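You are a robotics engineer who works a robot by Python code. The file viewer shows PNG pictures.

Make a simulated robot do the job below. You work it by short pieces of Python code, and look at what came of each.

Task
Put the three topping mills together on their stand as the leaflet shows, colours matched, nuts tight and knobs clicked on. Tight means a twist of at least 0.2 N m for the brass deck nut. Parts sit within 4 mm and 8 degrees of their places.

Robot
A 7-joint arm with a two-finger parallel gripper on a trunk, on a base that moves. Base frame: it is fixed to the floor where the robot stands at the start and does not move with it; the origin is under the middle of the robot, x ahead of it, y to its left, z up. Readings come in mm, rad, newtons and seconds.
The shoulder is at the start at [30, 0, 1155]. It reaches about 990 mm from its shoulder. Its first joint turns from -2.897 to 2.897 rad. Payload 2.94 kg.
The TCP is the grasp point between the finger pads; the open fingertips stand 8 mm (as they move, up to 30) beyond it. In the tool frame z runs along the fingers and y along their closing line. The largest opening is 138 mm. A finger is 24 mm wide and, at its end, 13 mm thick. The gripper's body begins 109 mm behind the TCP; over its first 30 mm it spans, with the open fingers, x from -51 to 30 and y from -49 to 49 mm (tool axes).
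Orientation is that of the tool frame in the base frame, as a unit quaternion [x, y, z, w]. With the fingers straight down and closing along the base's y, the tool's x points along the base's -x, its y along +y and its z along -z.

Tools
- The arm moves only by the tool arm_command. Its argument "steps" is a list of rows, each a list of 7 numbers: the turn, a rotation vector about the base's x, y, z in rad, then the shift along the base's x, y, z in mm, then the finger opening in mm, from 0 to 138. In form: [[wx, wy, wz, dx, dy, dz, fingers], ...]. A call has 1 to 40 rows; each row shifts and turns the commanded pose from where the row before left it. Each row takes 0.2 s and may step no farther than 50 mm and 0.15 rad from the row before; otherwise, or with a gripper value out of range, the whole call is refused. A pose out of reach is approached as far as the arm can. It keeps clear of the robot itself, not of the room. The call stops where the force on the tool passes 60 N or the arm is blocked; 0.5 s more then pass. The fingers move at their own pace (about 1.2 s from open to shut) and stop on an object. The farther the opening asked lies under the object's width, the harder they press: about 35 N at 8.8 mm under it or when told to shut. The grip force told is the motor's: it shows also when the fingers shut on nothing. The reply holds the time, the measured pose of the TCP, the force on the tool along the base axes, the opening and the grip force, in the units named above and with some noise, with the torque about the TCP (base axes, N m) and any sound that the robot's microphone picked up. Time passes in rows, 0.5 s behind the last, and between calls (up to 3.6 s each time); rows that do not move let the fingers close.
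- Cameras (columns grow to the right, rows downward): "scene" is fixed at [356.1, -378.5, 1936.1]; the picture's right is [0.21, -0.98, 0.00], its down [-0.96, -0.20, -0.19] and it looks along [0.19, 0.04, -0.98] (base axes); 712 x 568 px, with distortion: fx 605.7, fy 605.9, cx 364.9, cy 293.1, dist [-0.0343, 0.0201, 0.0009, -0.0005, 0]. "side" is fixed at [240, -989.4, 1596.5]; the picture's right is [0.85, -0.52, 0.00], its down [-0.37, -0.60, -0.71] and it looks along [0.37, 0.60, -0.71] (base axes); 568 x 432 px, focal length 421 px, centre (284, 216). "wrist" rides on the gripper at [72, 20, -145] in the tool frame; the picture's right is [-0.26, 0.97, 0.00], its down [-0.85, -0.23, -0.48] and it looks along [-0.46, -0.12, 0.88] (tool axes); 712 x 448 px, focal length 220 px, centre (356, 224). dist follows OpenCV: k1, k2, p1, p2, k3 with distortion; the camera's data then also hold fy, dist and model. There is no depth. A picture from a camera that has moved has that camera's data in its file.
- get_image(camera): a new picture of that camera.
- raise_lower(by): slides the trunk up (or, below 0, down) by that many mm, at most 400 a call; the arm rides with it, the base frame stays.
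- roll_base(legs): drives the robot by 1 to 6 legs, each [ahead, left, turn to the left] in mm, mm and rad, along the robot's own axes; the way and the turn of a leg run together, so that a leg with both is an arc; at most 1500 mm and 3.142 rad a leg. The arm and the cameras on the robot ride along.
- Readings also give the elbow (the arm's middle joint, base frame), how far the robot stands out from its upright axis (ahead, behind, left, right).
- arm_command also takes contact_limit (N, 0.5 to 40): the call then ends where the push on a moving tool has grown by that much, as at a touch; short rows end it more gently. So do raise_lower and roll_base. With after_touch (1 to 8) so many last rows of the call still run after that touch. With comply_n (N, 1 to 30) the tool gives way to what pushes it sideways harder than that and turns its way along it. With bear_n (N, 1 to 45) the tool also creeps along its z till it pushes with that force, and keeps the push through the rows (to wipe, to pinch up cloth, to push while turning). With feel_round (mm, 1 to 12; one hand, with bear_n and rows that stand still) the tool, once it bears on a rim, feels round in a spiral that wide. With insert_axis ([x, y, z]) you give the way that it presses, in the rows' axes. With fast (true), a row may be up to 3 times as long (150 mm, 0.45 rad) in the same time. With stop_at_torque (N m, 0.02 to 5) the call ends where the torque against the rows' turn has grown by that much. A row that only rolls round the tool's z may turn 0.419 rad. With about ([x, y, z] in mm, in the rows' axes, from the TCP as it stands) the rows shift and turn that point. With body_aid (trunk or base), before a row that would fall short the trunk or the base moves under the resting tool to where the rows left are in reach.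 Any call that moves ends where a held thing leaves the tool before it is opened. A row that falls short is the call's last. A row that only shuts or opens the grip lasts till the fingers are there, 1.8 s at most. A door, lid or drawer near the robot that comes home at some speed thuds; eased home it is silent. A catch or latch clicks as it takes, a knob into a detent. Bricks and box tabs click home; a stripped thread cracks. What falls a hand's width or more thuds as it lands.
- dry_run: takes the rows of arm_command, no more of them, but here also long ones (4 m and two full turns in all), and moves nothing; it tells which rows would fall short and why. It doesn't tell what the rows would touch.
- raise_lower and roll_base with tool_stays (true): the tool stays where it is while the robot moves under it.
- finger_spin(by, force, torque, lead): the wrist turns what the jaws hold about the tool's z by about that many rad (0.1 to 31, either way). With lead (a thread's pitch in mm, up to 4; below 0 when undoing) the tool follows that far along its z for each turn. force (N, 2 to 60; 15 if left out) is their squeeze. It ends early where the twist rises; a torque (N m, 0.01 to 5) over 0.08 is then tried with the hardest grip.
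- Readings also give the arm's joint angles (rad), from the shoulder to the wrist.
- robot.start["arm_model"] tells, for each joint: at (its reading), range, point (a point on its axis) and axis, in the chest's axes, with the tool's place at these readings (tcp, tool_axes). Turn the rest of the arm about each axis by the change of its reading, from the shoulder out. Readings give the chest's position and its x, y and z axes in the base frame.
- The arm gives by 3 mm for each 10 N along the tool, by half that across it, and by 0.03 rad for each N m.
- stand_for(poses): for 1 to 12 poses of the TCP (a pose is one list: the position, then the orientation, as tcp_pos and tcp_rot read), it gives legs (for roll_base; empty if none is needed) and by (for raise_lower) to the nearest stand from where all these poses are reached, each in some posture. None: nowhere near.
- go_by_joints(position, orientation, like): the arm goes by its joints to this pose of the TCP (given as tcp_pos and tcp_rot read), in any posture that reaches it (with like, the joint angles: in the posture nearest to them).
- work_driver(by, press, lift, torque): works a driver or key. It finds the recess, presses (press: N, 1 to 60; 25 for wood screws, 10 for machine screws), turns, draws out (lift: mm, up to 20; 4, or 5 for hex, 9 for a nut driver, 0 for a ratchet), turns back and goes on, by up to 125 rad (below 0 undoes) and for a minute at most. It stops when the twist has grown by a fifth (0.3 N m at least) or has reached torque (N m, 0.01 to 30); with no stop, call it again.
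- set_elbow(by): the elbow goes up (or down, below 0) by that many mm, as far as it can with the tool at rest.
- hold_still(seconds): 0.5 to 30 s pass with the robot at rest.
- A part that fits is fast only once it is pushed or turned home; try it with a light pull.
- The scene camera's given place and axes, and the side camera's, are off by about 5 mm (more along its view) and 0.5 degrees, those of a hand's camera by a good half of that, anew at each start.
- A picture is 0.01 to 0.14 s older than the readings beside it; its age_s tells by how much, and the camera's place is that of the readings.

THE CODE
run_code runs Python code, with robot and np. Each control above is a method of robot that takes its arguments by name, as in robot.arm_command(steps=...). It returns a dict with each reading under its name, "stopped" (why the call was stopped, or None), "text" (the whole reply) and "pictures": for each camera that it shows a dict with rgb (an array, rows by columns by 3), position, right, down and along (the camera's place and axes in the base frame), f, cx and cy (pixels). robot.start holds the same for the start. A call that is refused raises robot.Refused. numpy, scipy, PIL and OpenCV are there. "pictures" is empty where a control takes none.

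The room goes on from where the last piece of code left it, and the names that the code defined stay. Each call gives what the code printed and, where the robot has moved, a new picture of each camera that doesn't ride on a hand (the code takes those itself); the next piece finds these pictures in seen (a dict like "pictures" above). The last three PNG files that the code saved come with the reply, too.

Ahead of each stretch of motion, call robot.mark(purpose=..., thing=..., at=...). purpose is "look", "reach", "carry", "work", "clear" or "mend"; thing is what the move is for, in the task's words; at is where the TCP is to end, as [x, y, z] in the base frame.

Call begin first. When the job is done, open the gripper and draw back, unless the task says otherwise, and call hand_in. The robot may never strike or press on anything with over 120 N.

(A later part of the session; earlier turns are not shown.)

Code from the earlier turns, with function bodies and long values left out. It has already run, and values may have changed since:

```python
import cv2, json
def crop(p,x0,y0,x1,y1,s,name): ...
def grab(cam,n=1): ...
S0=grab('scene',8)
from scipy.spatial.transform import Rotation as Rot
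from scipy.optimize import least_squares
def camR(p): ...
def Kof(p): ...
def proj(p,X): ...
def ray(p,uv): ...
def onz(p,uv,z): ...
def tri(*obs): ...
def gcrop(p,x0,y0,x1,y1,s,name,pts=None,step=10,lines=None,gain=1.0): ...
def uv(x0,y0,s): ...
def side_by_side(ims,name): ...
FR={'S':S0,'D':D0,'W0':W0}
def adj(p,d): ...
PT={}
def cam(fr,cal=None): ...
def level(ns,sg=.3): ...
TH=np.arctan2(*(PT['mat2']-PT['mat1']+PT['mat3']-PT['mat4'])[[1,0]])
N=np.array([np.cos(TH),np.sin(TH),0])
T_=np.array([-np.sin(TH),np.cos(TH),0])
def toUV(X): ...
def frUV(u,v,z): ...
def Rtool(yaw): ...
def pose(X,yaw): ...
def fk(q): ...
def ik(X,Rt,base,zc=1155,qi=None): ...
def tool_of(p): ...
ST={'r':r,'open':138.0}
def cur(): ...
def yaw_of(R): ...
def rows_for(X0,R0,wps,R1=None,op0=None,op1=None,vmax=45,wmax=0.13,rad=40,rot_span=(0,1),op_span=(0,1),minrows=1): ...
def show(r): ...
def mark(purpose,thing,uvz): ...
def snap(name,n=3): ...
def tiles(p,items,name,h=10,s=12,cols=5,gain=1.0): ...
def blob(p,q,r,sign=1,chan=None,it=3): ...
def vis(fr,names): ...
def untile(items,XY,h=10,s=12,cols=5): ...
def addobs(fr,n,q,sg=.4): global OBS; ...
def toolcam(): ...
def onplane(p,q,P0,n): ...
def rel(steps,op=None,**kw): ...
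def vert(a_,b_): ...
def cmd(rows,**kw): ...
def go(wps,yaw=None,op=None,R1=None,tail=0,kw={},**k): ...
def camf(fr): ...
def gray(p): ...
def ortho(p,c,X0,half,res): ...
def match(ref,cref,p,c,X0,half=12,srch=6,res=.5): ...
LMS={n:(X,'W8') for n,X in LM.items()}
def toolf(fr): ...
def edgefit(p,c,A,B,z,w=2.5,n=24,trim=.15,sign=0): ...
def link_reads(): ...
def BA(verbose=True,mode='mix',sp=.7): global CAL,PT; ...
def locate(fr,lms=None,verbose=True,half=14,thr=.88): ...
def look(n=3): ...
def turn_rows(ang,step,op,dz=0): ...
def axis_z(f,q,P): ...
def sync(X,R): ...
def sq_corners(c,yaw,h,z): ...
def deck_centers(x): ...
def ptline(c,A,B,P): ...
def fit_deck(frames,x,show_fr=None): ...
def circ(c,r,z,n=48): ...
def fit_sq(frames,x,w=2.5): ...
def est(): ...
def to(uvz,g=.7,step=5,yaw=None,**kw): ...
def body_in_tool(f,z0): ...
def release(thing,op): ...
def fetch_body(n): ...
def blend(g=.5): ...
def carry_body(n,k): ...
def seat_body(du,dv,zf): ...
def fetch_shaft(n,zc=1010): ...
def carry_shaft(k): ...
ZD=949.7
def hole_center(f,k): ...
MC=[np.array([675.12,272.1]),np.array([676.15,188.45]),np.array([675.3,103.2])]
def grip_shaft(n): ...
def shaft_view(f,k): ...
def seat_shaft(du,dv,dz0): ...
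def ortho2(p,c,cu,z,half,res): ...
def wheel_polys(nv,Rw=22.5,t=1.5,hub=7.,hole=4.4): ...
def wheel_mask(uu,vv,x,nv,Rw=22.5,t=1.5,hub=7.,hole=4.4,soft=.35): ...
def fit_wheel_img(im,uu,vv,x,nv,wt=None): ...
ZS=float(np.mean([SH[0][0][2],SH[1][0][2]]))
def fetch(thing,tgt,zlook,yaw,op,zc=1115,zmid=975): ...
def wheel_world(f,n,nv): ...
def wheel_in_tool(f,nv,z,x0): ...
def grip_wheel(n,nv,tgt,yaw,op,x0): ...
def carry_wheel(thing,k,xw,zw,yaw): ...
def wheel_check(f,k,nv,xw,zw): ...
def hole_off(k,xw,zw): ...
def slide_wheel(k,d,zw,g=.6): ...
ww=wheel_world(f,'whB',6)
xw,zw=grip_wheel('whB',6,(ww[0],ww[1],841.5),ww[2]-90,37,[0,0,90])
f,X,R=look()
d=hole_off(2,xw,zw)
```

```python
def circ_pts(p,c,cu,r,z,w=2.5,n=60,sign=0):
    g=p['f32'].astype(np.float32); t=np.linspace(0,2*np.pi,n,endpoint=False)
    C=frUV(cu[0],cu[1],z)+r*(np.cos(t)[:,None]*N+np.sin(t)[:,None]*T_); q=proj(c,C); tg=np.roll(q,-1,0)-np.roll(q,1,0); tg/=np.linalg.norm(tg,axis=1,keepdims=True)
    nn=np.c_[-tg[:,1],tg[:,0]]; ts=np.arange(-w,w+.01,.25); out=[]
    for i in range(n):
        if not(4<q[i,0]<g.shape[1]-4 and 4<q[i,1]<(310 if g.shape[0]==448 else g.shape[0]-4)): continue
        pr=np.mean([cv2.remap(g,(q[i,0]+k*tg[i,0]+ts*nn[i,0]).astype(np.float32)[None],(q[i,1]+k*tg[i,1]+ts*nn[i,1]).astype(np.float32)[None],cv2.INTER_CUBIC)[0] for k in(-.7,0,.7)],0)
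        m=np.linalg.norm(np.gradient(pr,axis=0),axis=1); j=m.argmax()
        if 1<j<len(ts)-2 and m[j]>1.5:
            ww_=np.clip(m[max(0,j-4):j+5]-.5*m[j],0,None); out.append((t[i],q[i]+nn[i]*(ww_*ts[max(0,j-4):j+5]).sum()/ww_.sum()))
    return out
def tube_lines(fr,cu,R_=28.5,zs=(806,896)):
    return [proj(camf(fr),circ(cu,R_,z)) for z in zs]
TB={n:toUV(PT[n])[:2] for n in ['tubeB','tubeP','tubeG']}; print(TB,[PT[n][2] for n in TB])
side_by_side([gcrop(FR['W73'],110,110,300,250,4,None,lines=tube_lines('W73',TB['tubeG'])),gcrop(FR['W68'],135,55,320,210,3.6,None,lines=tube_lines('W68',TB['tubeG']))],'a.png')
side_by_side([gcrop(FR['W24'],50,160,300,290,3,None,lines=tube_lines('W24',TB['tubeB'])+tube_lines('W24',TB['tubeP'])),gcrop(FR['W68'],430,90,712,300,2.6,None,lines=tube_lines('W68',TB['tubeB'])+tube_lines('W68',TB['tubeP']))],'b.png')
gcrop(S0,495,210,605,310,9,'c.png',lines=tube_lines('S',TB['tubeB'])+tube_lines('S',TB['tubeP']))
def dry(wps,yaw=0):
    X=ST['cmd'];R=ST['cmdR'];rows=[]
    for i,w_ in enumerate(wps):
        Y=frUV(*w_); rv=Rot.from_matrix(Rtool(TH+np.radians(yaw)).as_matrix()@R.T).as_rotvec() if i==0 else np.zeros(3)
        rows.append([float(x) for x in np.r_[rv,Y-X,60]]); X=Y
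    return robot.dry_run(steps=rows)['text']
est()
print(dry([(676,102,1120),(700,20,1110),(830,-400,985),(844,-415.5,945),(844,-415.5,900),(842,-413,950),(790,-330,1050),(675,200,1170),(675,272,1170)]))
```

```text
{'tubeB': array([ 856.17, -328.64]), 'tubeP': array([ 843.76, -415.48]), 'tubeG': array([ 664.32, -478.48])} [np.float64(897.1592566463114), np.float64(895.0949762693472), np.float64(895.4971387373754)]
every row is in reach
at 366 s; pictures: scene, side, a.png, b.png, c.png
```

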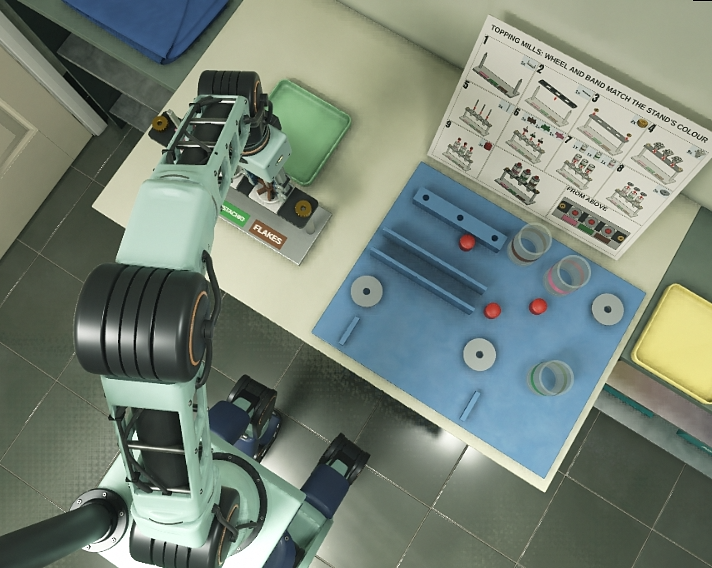

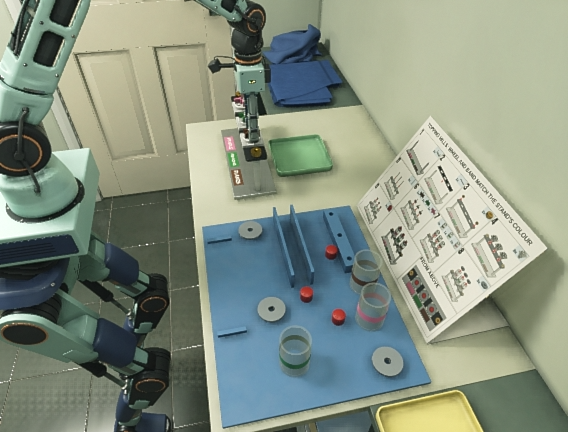

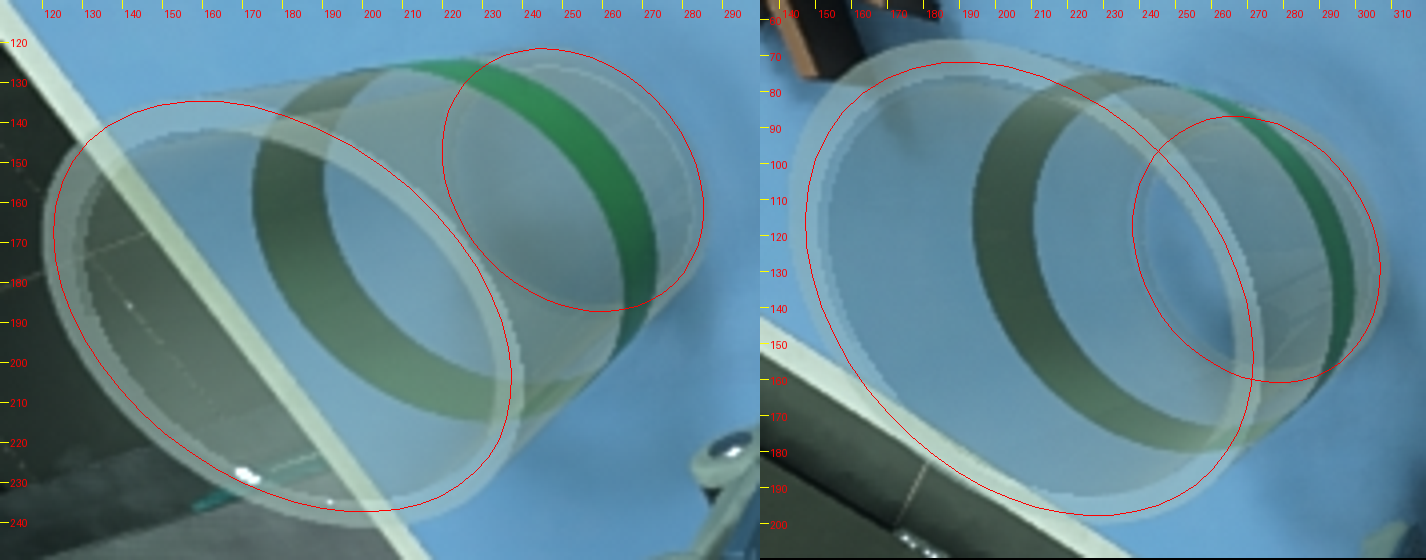

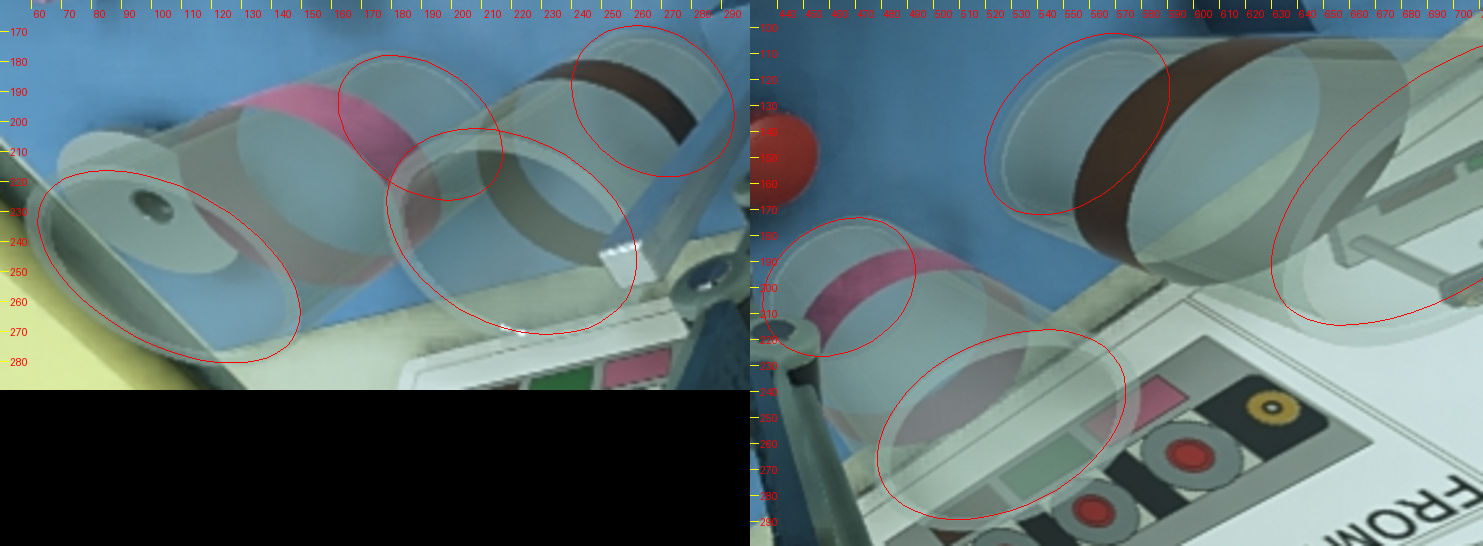

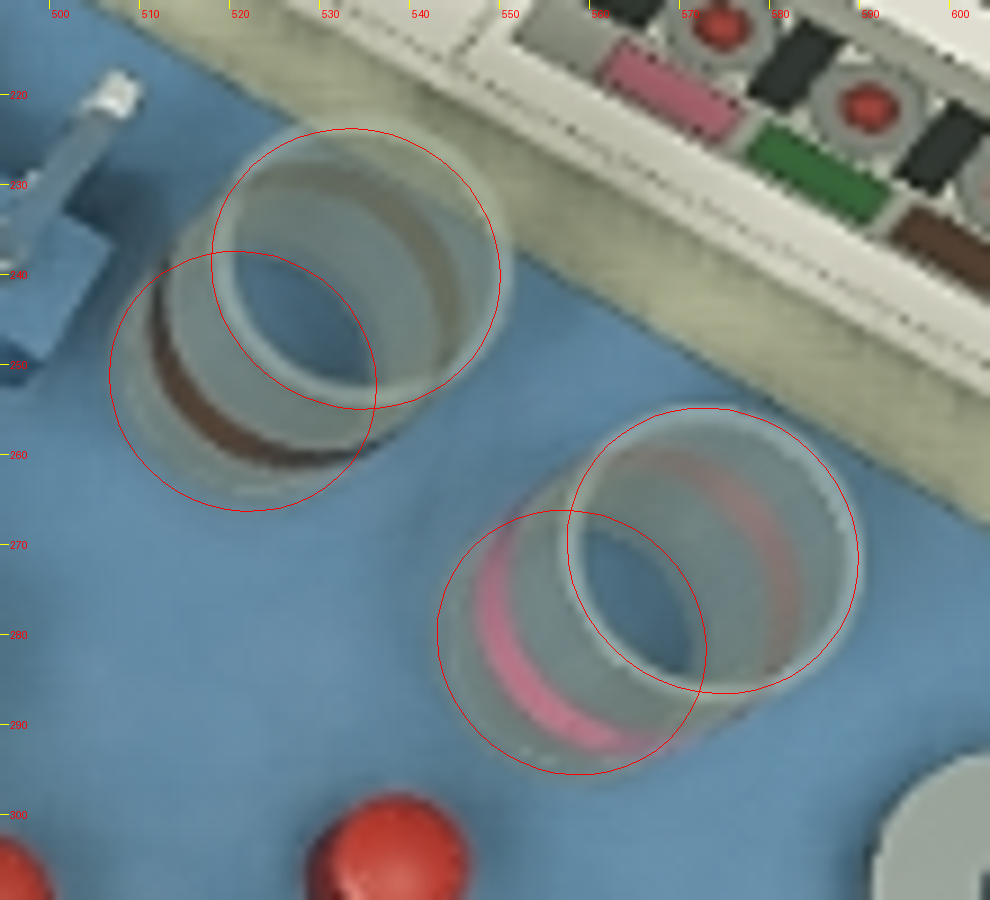

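```python
def fit_circ(frames,cu,r,z,free=(1,1,1,1),w=(2.5,2,1.5)):
    x=np.array([cu[0],cu[1],r,z],float); x00=x.copy(); fr_=np.array(free,bool)
    for w_ in w:
        E=[(f,circ_pts(FR[f],camf(f),x[:2],x[2],x[3],w=w_)) for f in frames]
        E=[(camf(f),np.array([e[1] for e in P])) for f,P in E if len(P)>3]
        def res(y):
            xx=x00.copy(); xx[fr_]=y; o=[]
            for c,P in E:
                Y=np.atleast_2d(onz(c,P,xx[3])); sc=c['f']/np.linalg.norm(Y-c['position'],axis=1)
                o.append((np.hypot(Y@N-xx[0],Y@T_-xx[1])-xx[2])*sc/.3)
            return np.concatenate(o)
        x[fr_]=least_squares(res,x[fr_],loss='cauchy').x
    return x
xg=fit_circ(['W73','W68','W33','W38','S'],TB['tubeG'],30,895.6,w=(3,2,1.5)); print(xg)
xb_=fit_circ(['W24','W25','W12','W55','W61','W68','S'],TB['tubeB']+[0,-.8],30,895.6); print(xb_)
xp=fit_circ(['W24','W25','W12','W55','W61','W68','S'],TB['tubeP'],30,895.6); print(xp)
TB={'tubeG':xg[:2],'tubeB':xb_[:2],'tubeP':xp[:2]}; ZT=float(np.median([xg[3],xb_[3],xp[3]])); RT=float(np.median([xg[2],xb_[2],xp[2]]))
L=lambda fr,n:[proj(camf(fr),circ(TB[n],RT,z)) for z in (805.6,840,856,ZT)]+[proj(camf(fr),circ(TB[n],26,ZT))]
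side_by_side([gcrop(FR['W73'],110,110,300,250,4,None,lines=L('W73','tubeG')),gcrop(FR['W24'],50,160,300,290,3,None,lines=L('W24','tubeB')+L('W24','tubeP'))],'a.png')
```

```text
[ 664.97 -476.92   29.47  898.53]
[ 858.46 -328.78   29.79  896.74]
[ 843.21 -415.87   29.84  896.55]
at 366 s; pictures: a.png
```

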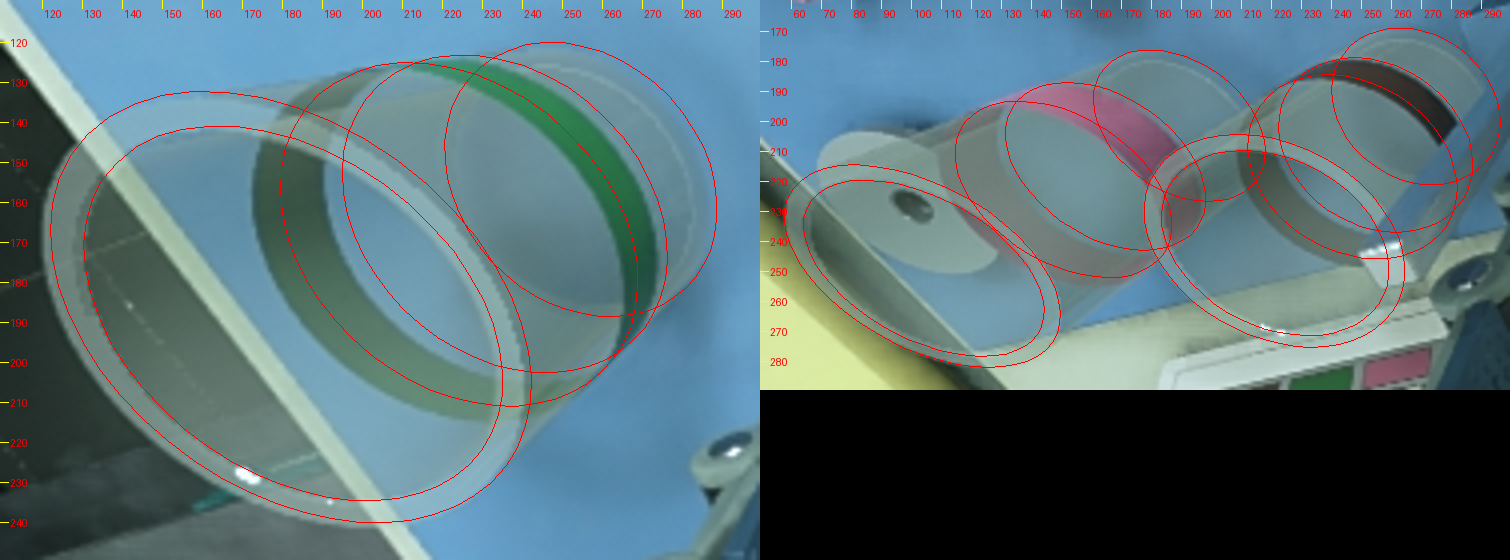

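```python
TB['tubeG']=np.array([665.0,-478.0]); ZT=896.; RT=29.9
release('brown wheel',62)
t=TB['tubeP']
f,X,R=fetch('pink-banded tube',(t[0],t[1],900),935,0,73,zc=1120,zmid=985)
def tube_in_tool(f,z,x0=(0,0)):
    tc=toolcam(); FR['_t']=FR[f]; g=FR[f]['f32'].astype(np.float32); x=np.array(x0,float)
    for w_ in (3,2,1.5):
        P=[];Rr=[]
        for r_,an in [(RT,np.r_[np.linspace(-50,50,25),np.linspace(130,230,25)])]:
            for a_ in np.radians(an):
                C=lambda b_:[x[0]+r_*np.cos(b_),x[1]+r_*np.sin(b_),z]
                e=edgefit(FR[f],tc,np.array(C(a_-.03)),np.array(C(a_+.03)),0,w=w_,n=1,trim=.5)
                if len(e): P.append(e[0]); Rr.append(r_)
        Y=np.array([onplane(tc,q,[0,0,z],[0,0,1]) for q in P])
        x=least_squares(lambda y:(np.hypot(Y[:,0]-y[0],Y[:,1]-y[1])-np.array(Rr))/.25,x,loss='cauchy').x
    return x
def tcirc(x,r_,z): 
    t=np.linspace(0,2*np.pi,60); return proj(toolcam(),np.c_[x[0]+r_*np.cos(t),x[1]+r_*np.sin(t),np.full(60,z)])
e=R.T@(frUV(t[0],t[1],ZT)-X); x=tube_in_tool(f,e[2],e[:2]); print(e,x)
gcrop(FR[f],280,130,440,270,7,'a.png',lines=[tcirc(x,RT,e[2]),tcirc(x,RT,e[2]+90)])
```

```text
t 366.3 stop: None | uvz [675.7  102.1  984.15] read [675.88 102.09 985.1 ] yaw-TH 0.36 tilt [-0.24  0.18] F [-0.26  0.12  0.2 ] Tq [0.03 0.   0.  ] open 61.4 grip 0.1
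    ['mean force: [0.21, -0.27, 0.08]', "joints allow a turn about the tool's z of: [3.316, -4.189]"]
    meas-cmd [-0.95 -0.38 -0.38] [ 0.02  0.02 -0.  ]
t 370.8 stop: None | uvz [ 842.26 -418.5   934.76] read [ 844.6  -417.29  934.5 ] yaw-TH 0.02 tilt [0.02 0.11] F [ 0.31  0.32 -0.4 ] Tq [-0.    0.01  0.01] open 72.6 grip 0.0
    ["joints allow a turn about the tool's z of: [3.665, -2.618]"]
    meas-cmd [-0.95 -2.63 -0.24] [0.02 0.11 0.02]
W83 located [ 843.46 -417.43  934.42] yaw 0.03 tilt [0.03 0.11] n 1 rms 0.03
[ 0.17  1.54 38.43] [-0.37  1.92]
at 371 s; pictures: scene, side, a.png
```

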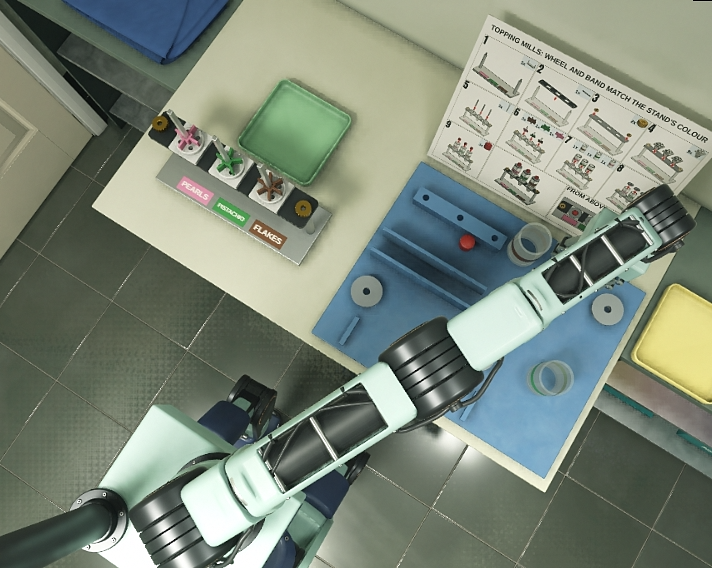

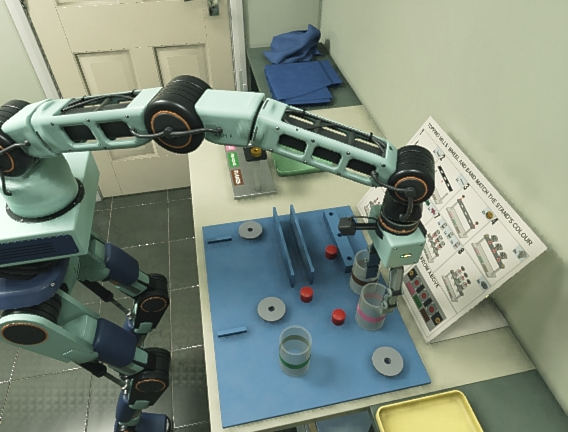

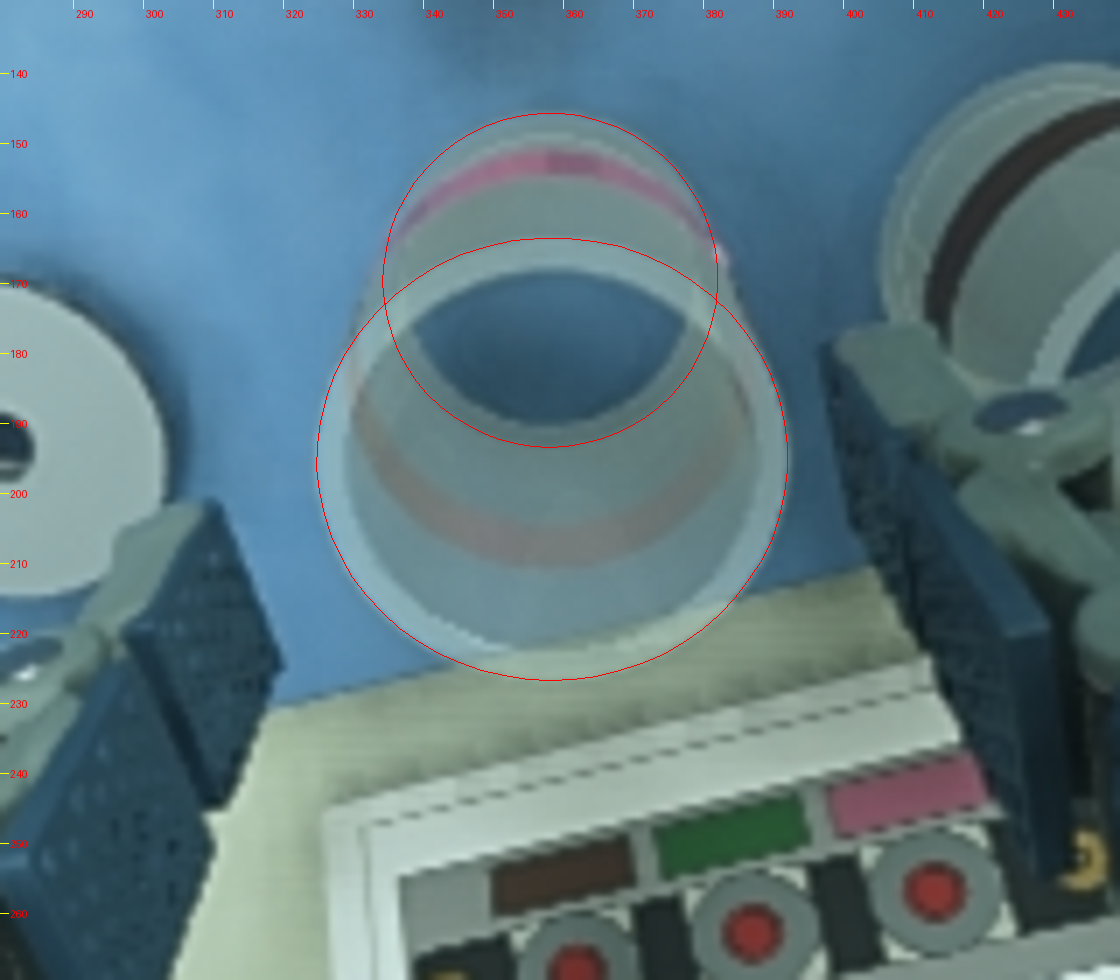

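```python
def grip_tube(x,e):
    X,R=ST['LX'],ST['LR']; c=toUV(X+R@[x[0],x[1],e[2]])
    r=to((c[0],c[1],900),g=.6,step=9,contact_limit=5)
    if r['stopped']: print('touched'); return None,None
    rel([(0,0,0)],op=52)
    f,X,R=look(); z=.5*(X[2]+ST['r']['tcp_pos'][2])-ZT; x=tube_in_tool(f,z); print('in hand',x,z); blend(.4)
    gcrop(FR[f],280,130,440,280,6,'a.png',lines=[tcirc(x,RT,z),tcirc(x,RT,z+90.4)])
    return x,z
xt,zt=grip_tube(x,e)
```

```text
t 372.6 stop: None | uvz [ 842.06 -414.68  899.87] read [ 843.02 -416.16  899.7 ] yaw-TH 0.06 tilt [0.06 0.01] F [-1.07 -0.28  0.1 ] Tq [ 0.02 -0.02 -0.03] open 72.6 grip 0.0
    ["joints allow a turn about the tool's z of: [3.665, -2.793]"]
    meas-cmd [-1.33  0.03 -0.7 ] [0.06 0.01 0.06]
t 374.0 stop: None | uvz [ 842.04 -414.68  899.96] read [ 843.06 -416.26  899.8 ] yaw-TH 0.06 tilt [0.06 0.01] F [-0.26  0.12  0.5 ] Tq [-0.04 -0.    0.03] open 58.4 grip 20.3
    ['mean force: [0.07, 0.08, -0.02]', "joints allow a turn about the tool's z of: [3.665, -2.793]"]
    meas-cmd [-1.35  0.03 -0.61] [0.06 0.01 0.06]
W84 located [ 842.79 -415.85  900.09] yaw 0.06 tilt [0.05 0.  ] n 1 rms 0.02
in hand [-0.63 -0.2 ] 3.9442874964661314
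at 374 s; pictures: scene, side, a.png
```

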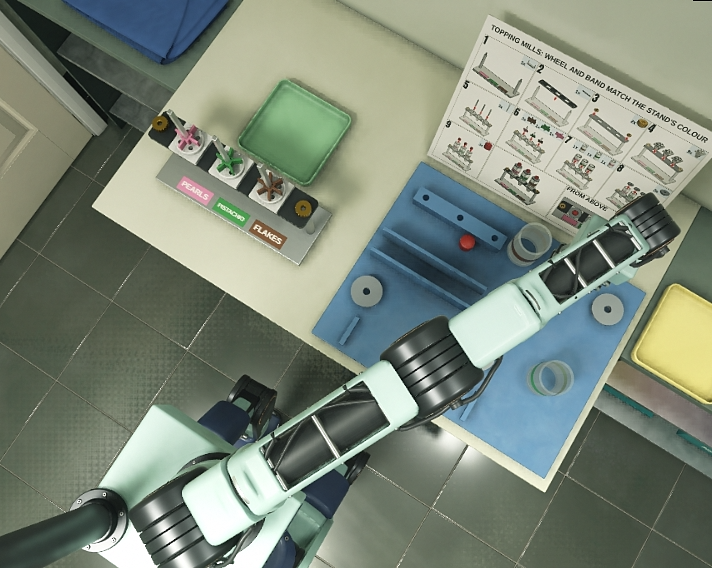

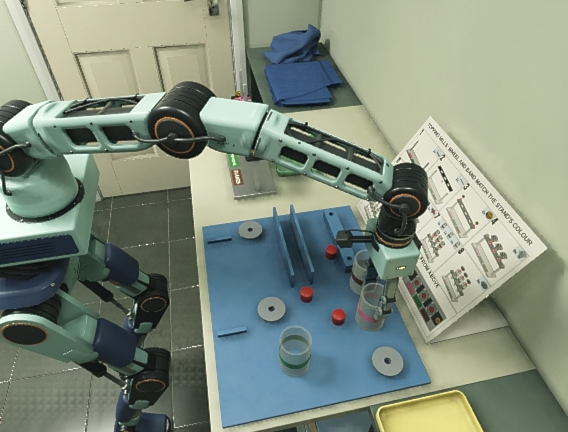

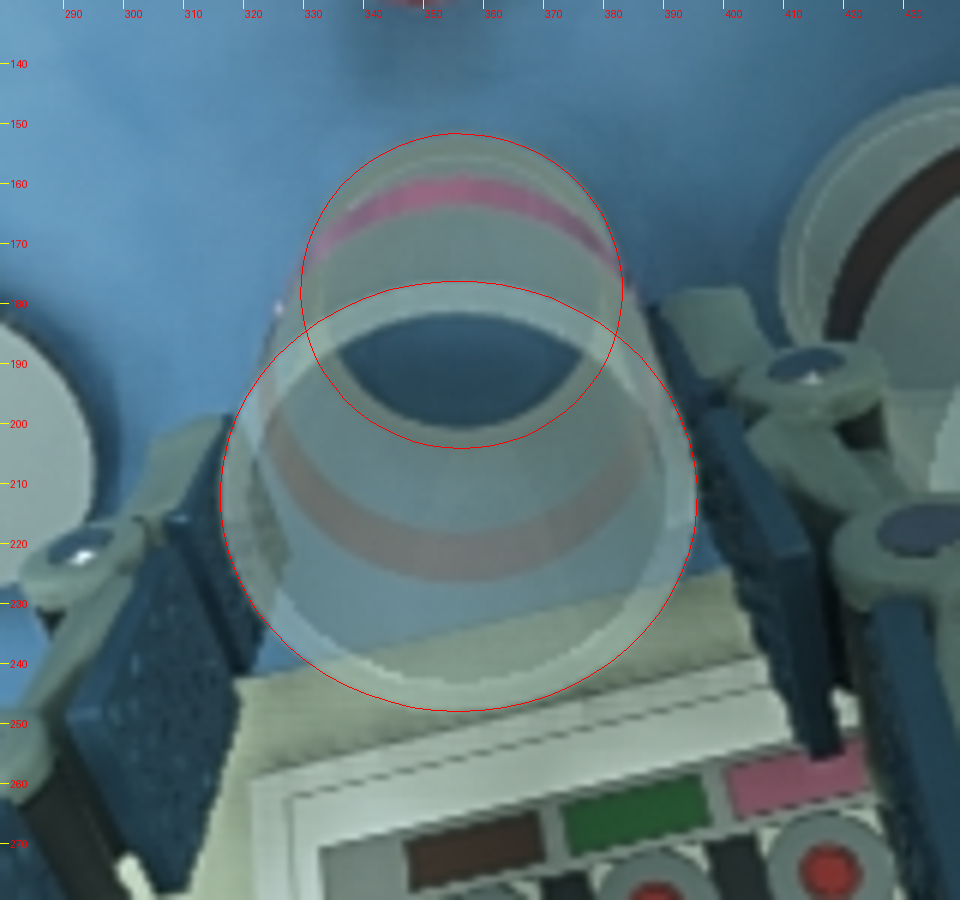

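```python
ZF=939.7; HT=90.4
def carry_tube(thing,k,xt,zt,pre):
    u0,v0,_=toUV(ST['cmd']); tu,tv=MC[k][0]+xt[0],MC[k][1]-xt[1]; mark('carry',thing,(tu,tv,ZF+HT+zt))
    zh=ZS+HT+zt+28; zl=ZD+16.5+HT+zt+10
    go(pre(u0,v0)+[(tu+10,min(10,tv-95),zh-4),(tu,tv,zh),(tu,tv,zl)],yaw=0.1,rad=[30]*len(pre(u0,v0))+[60,25])
    f,X,R=look(); x=tube_in_tool(f,zt,xt); b=toUV(X+R@[xt[0],xt[1],zt+HT]); d=np.r_[MC[k],ZF]-b; print('in hand',x,'body - tube foot',d)
    gcrop(FR[f],280,130,440,280,6,'a.png',lines=[tcirc(xt,RT,zt),tcirc(xt,RT,zt+HT)])
    return d
d=carry_tube('pink-banded tube',0,xt,zt,lambda u0,v0:[(u0-2,v0,955),(785,-395,1025)])
```

```text
t 379.3 stop: None | uvz [ 673.35  272.69 1071.31] read [ 674.08  271.69 1069.5 ] yaw-TH 0.01 tilt [ 0.21 -0.15] F [-0.33 -0.86 -0.2 ] Tq [-0.02 -0.02  0.01] open 58.4 grip 20.6
    ["joints allow a turn about the tool's z of: [2.443, -4.189]"]
    meas-cmd [-1.14  0.38  0.77] [ 0.21 -0.15 -0.09]
W85 located [ 672.82  272.19 1070.12] yaw -0.02 tilt [ 0.2  -0.11] n 11 rms 0.09
in hand [-0.48 -0.25] body - tube foot [  1.49  -0.22 -36.08]
at 379 s; pictures: scene, side, a.png
```

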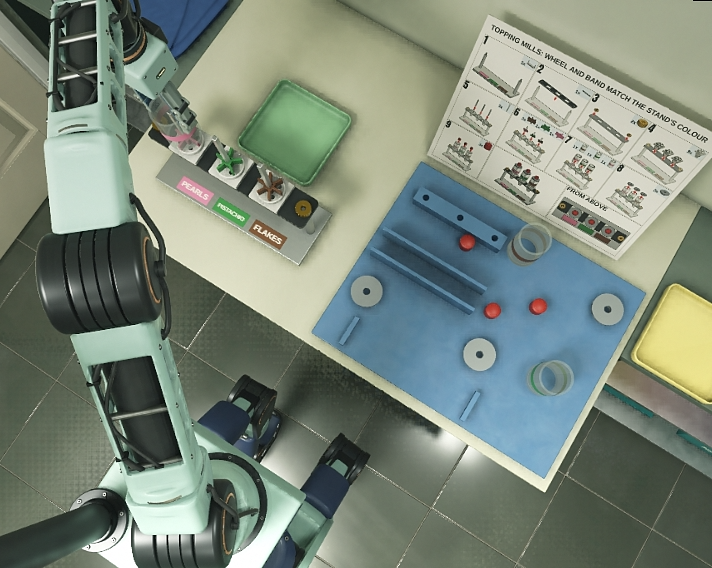

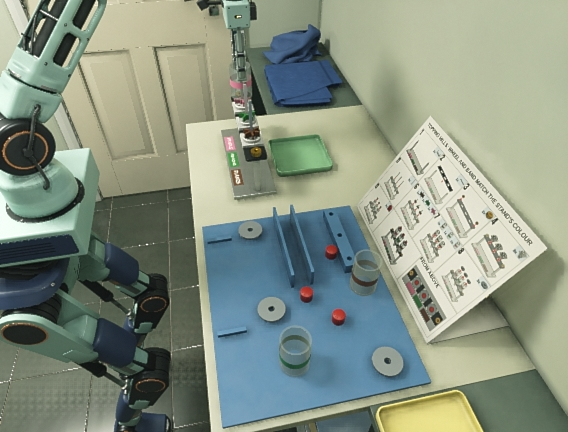

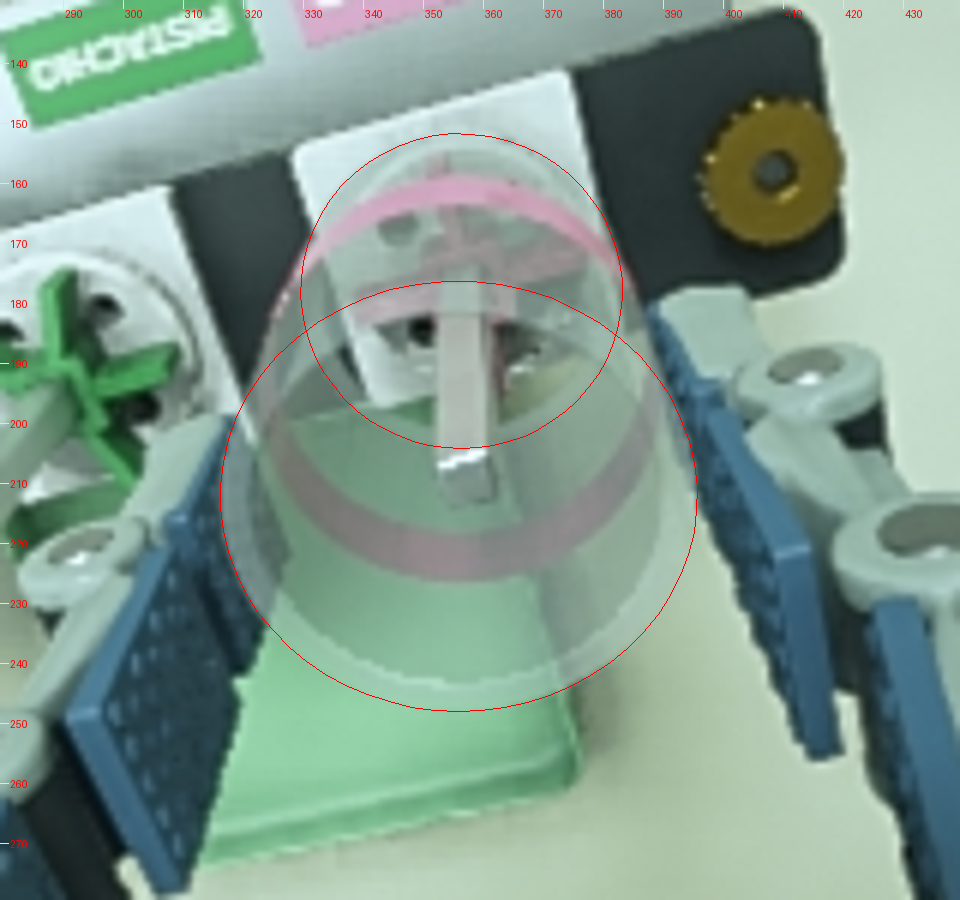

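```python
def seat_tube(d,xt,zt,g=.65):
    tot=-d[2]+3; rest=tot-12-12
    r=rel([(d[0]*g,d[1]*g,-6),(0,0,-6)]+[(0,0,-rest/3)]*3+[(0,0,-3)]*4,contact_limit=5)
    f,X,R=look(); zb=X[2]-zt-HT; print('tube foot z',zb,'in hand',tube_in_tool(f,zt,xt))
    gcrop(FR[f],280,130,440,280,6,'a.png',lines=[tcirc(xt,RT,zt)]); return zb
zb=seat_tube(d,xt,zt)
```

```text
t 381.4 stop: None | uvz [ 674.53  272.44 1033.25] read [ 676.44  271.05 1032.7 ] yaw-TH 0.03 tilt [0.15 0.08] F [-0.79  0.14  1.8 ] Tq [-0.04  0.01  0.01] open 58.4 grip 20.8
    ["joints allow a turn about the tool's z of: [2.443, -4.189]"]
    meas-cmd [-0.93  0.28  1.79] [ 0.15  0.08 -0.07]
W86 located [ 675.27  271.73 1033.18] yaw -0.01 tilt [0.08 0.07] n 12 rms 0.09
tube foot z 938.8387459804829 in hand [-0.49 -0.23]
at 381 s; pictures: scene, side, a.png
```

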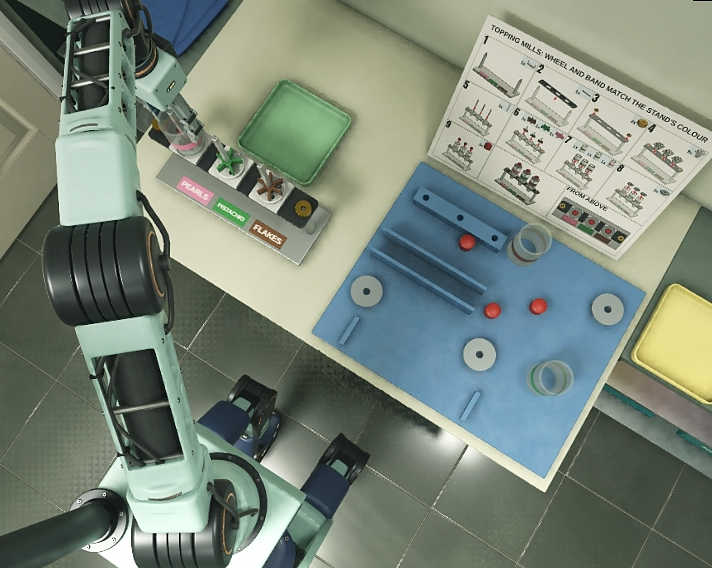

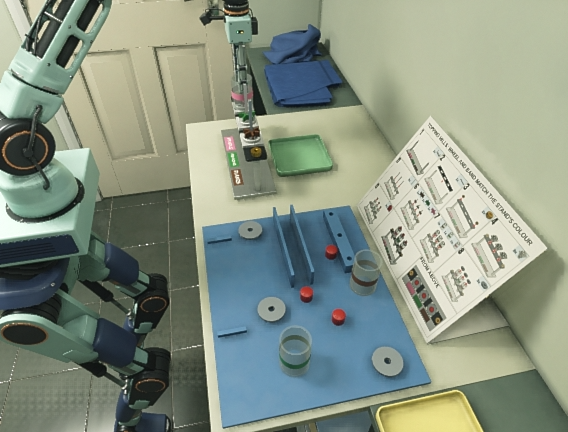

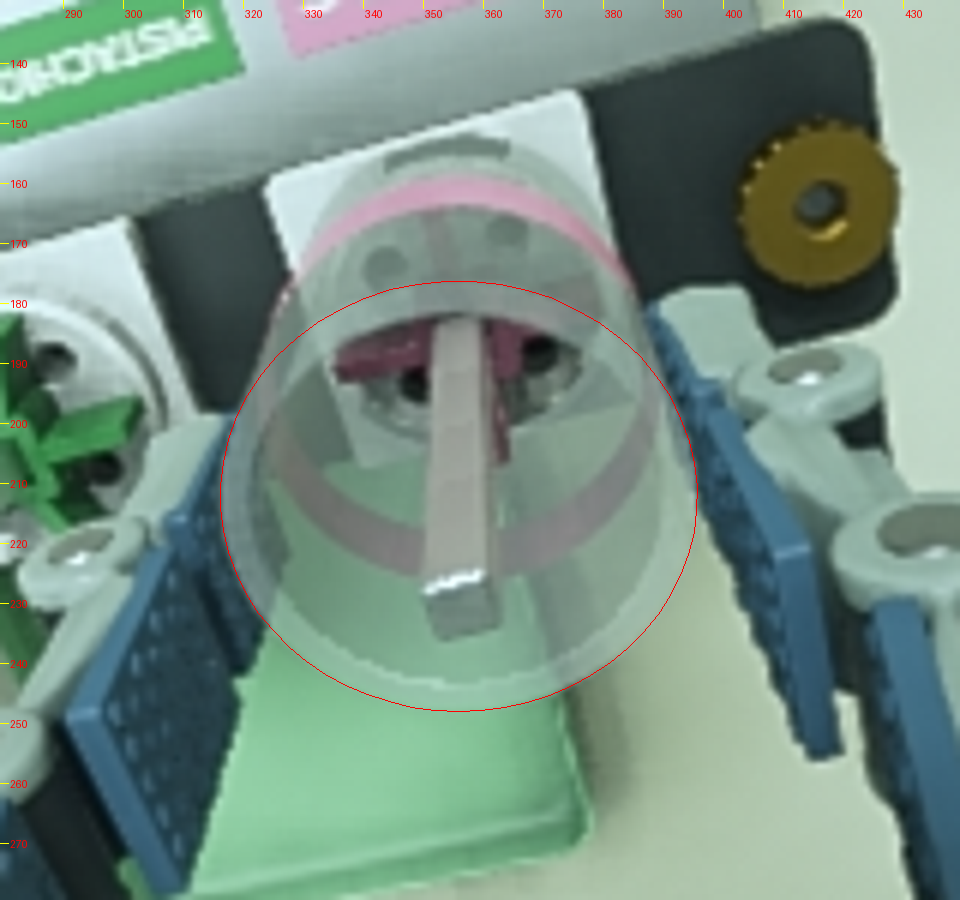

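```python
def let_go(thing,op):
    mark('clear',thing,toUV(ST['LX']))
    if ST['r']['stopped']: est()
    rel([(0,0,0)],op=op); f,X,R=look(); blend(.4); return f
def over_tube(thing,n):
    t=TB[n]
    f,X,R=fetch(thing,(t[0],t[1],900),935,0,73,zc=1125,zmid=990)
    e=R.T@(frUV(t[0],t[1],ZT)-X); x=tube_in_tool(f,e[2],e[:2]); print(e,x)
    gcrop(FR[f],280,130,440,270,5,'b.png',lines=[tcirc(x,RT,e[2]),tcirc(x,RT,e[2]+90)]); return x,e
let_go('pink-banded tube',70)
x,e=over_tube('green-banded tube','tubeG')
```

```text
t 382.0 stop: None | uvz [ 674.24  272.   1031.77] read [ 673.99  271.34 1032.  ] yaw-TH -0.01 tilt [0.07 0.08] F [-0.1   0.28  0.8 ] Tq [0.02 0.01 0.04] open 70.0 grip 0.0
    ['mean force: [-0.21, -0.13, 0.78]', "joints allow a turn about the tool's z of: [2.443, -4.189]"]
    meas-cmd [-1.21 -0.15  0.3 ] [ 0.07  0.08 -0.11]
W87 located [ 674.93  271.57 1031.2 ] yaw -0.01 tilt [0.05 0.03] n 12 rms 0.08
t 387.0 stop: None | uvz [ 663.7  -478.34  936.31] read [ 665.07 -477.77  934.4 ] yaw-TH 0.24 tilt [ 0.21 -0.15] F [-0.24 -0.51  0.2 ] Tq [-0.03  0.04  0.  ] open 72.1 grip 0.1
    ["joints allow a turn about the tool's z of: [4.363, -2.967]"]
    meas-cmd [-1.3  -0.34  1.31] [ 0.21 -0.15  0.24]
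W88 located [ 664.72 -478.16  935.25] yaw 0.20 tilt [ 0.22 -0.15] n 2 rms 0.11
[-0.18  0.01 39.25] [-0.52 -0.57]
at 387 s; pictures: scene, side, b.png
```

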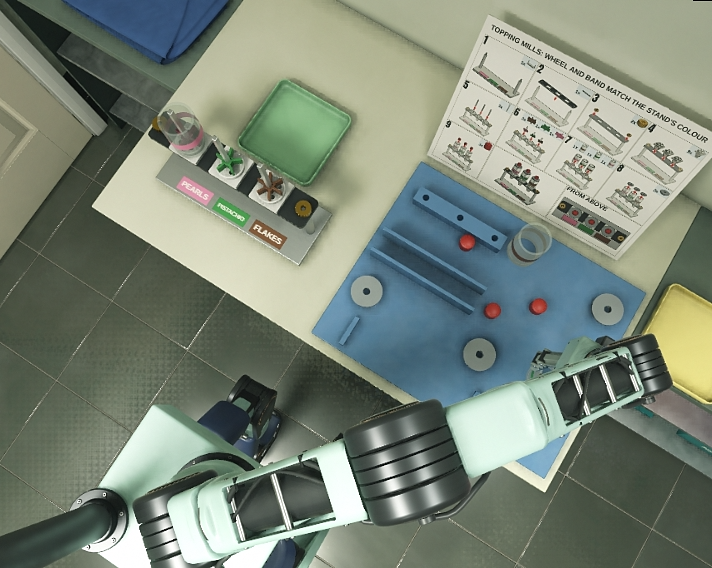

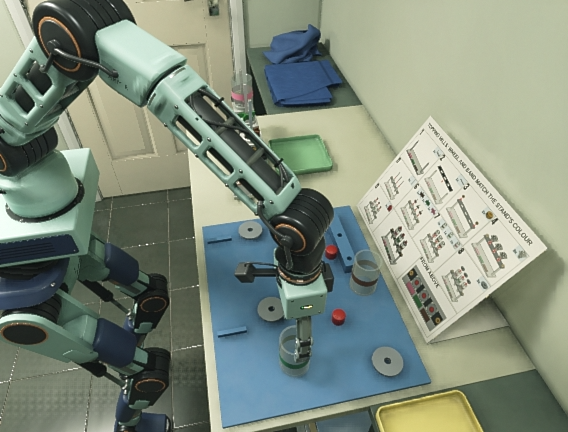

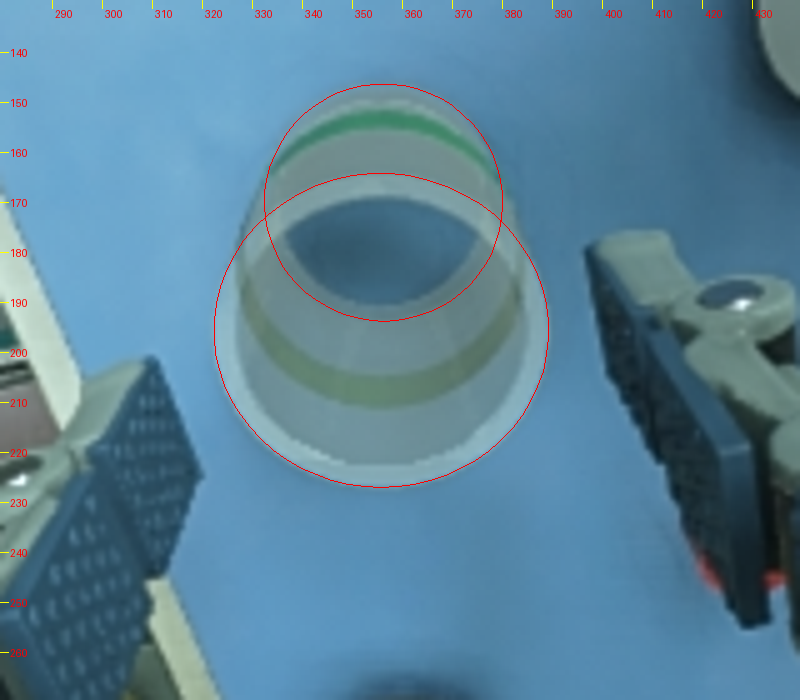

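```python
xt,zt=grip_tube(x,e)
if xt is not None and 56<ST['r']['opening']<61:
    gcrop(FR[ST['f']],280,130,440,280,5,'b.png',lines=[tcirc(xt,RT,zt),tcirc(xt,RT,zt+90.4)])
    d=carry_tube('green-banded tube',1,xt,zt,lambda u0,v0:[(u0,v0,985)])
```

```text
t 388.8 stop: None | uvz [ 663.57 -478.08  900.28] read [ 664.8  -477.33  898.8 ] yaw-TH 0.20 tilt [ 0.18 -0.03] F [-0.05 -0.44  0.4 ] Tq [0.02 0.02 0.04] open 72.1 grip 0.0
    ["joints allow a turn about the tool's z of: [4.363, -2.967]"]
    meas-cmd [-1.8   0.17  0.53] [ 0.18 -0.03  0.2 ]
t 389.6 stop: None | uvz [ 663.18 -480.45  899.2 ] read [ 666.66 -478.04  900.9 ] yaw-TH 0.16 tilt [ 0.25 -0.07] F [ 0.46  0.49 -0.2 ] Tq [0.01 0.01 0.03] open 59.4 grip 24.4
    ['mean force: [0.1, -0.16, 0.11]', "joints allow a turn about the tool's z of: [4.363, -2.967]"]
    meas-cmd [-2.2  -2.2  -0.55] [ 0.25 -0.07  0.16]
W89 located [ 664.82 -479.72  899.97] yaw 0.16 tilt [ 0.24 -0.06] n 2 rms 0.02
in hand [ 0.05 -0.26] 4.434097605113038
t 394.7 stop: None | uvz [ 676.7   190.61 1072.36] read [ 676.2   191.74 1070.2 ] yaw-TH 0.32 tilt [ 0.16 -0.17] F [ 0.9   0.75 -1.4 ] Tq [0.04 0.   0.  ] open 59.4 grip 21.0
    ["joints allow a turn about the tool's z of: [2.967, -4.189]"]
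    meas-cmd [0.5  1.91 1.33] [ 0.16 -0.17  0.22]
W90 located [ 675.95  191.99 1070.55] yaw 0.25 tilt [ 0.17 -0.16] n 12 rms 0.10
in hand [ 0.04 -0.25] body - tube foot [ -0.02  -3.57 -36.02]
at 395 s; pictures: scene, side, b.png, a.png
```

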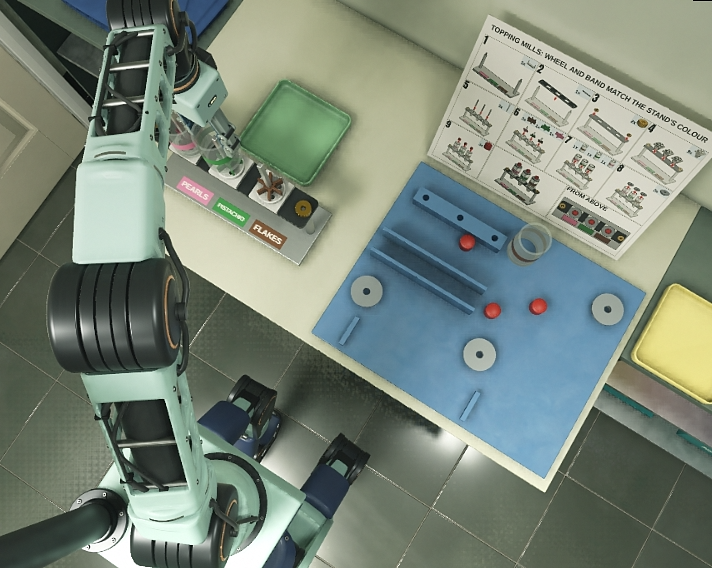

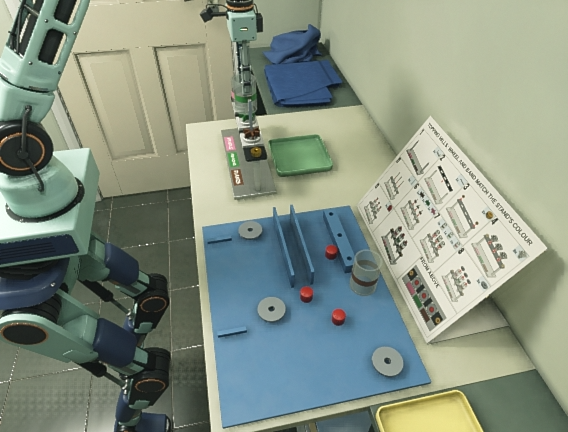

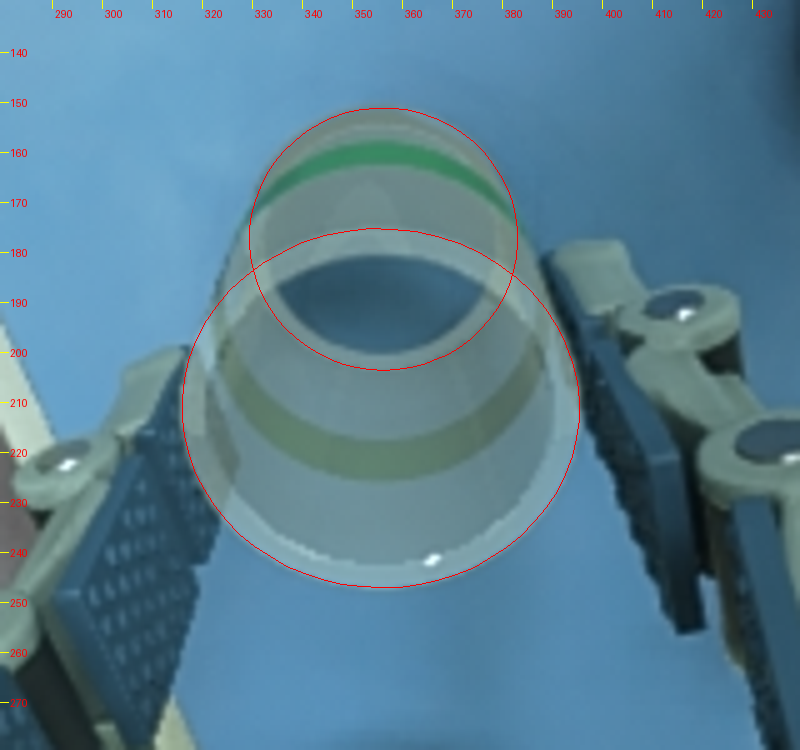

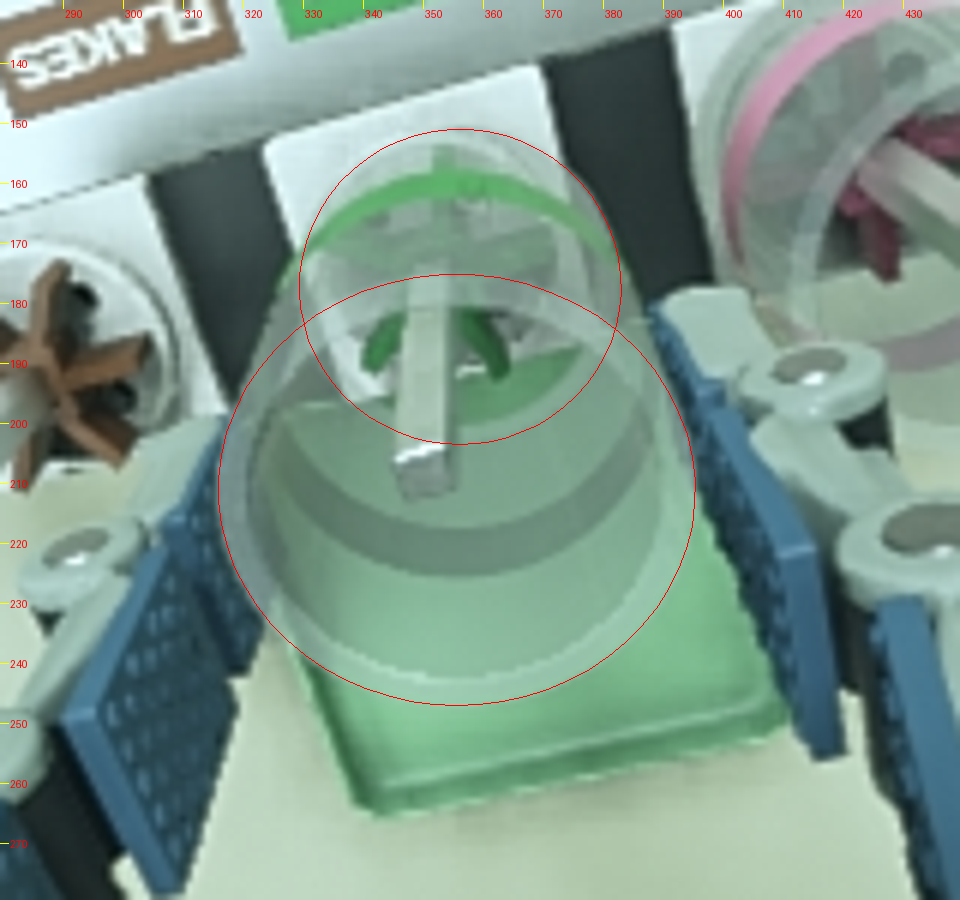

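```python
import inspect
print(toUV(ST['cmd']),toUV(ST['LX']),toUV(ST['X']))
```

```text
[ 676.2   188.71 1071.03] [ 675.95  191.99 1070.55] [ 676.7   190.61 1072.36]
at 395 s; pictures: none, as the robot has not moved
```

```python
rel([(0,-2.2,-2),(0,0,-2)])
f,X,R=look()
d=np.r_[MC[1],ZF]-toUV(X+R@[xt[0],xt[1],zt+HT]); print(d, tube_in_tool(f,zt,xt))
gcrop(FR[f],280,130,440,280,6,'a.png',lines=[tcirc(xt,RT,zt),tcirc(xt,RT,zt+HT)])
```

```text
t 395.4 stop: None | uvz [ 675.06  189.09 1067.79] read [ 676.61  189.13 1066.2 ] yaw-TH 0.28 tilt [ 0.22 -0.05] F [-0.38  0.18 -1.2 ] Tq [-0.01 -0.    0.  ] open 59.4 grip 21.5
    ["joints allow a turn about the tool's z of: [2.967, -4.189]"]
    meas-cmd [-1.14  2.58  0.75] [ 0.22 -0.05  0.18]
W91 located [ 676.14  189.34 1067.24] yaw 0.22 tilt [ 0.19 -0.06] n 12 rms 0.09
[ -0.04  -0.96 -32.71] [ 0.03 -0.21]
at 395 s; pictures: scene, side, a.png
```

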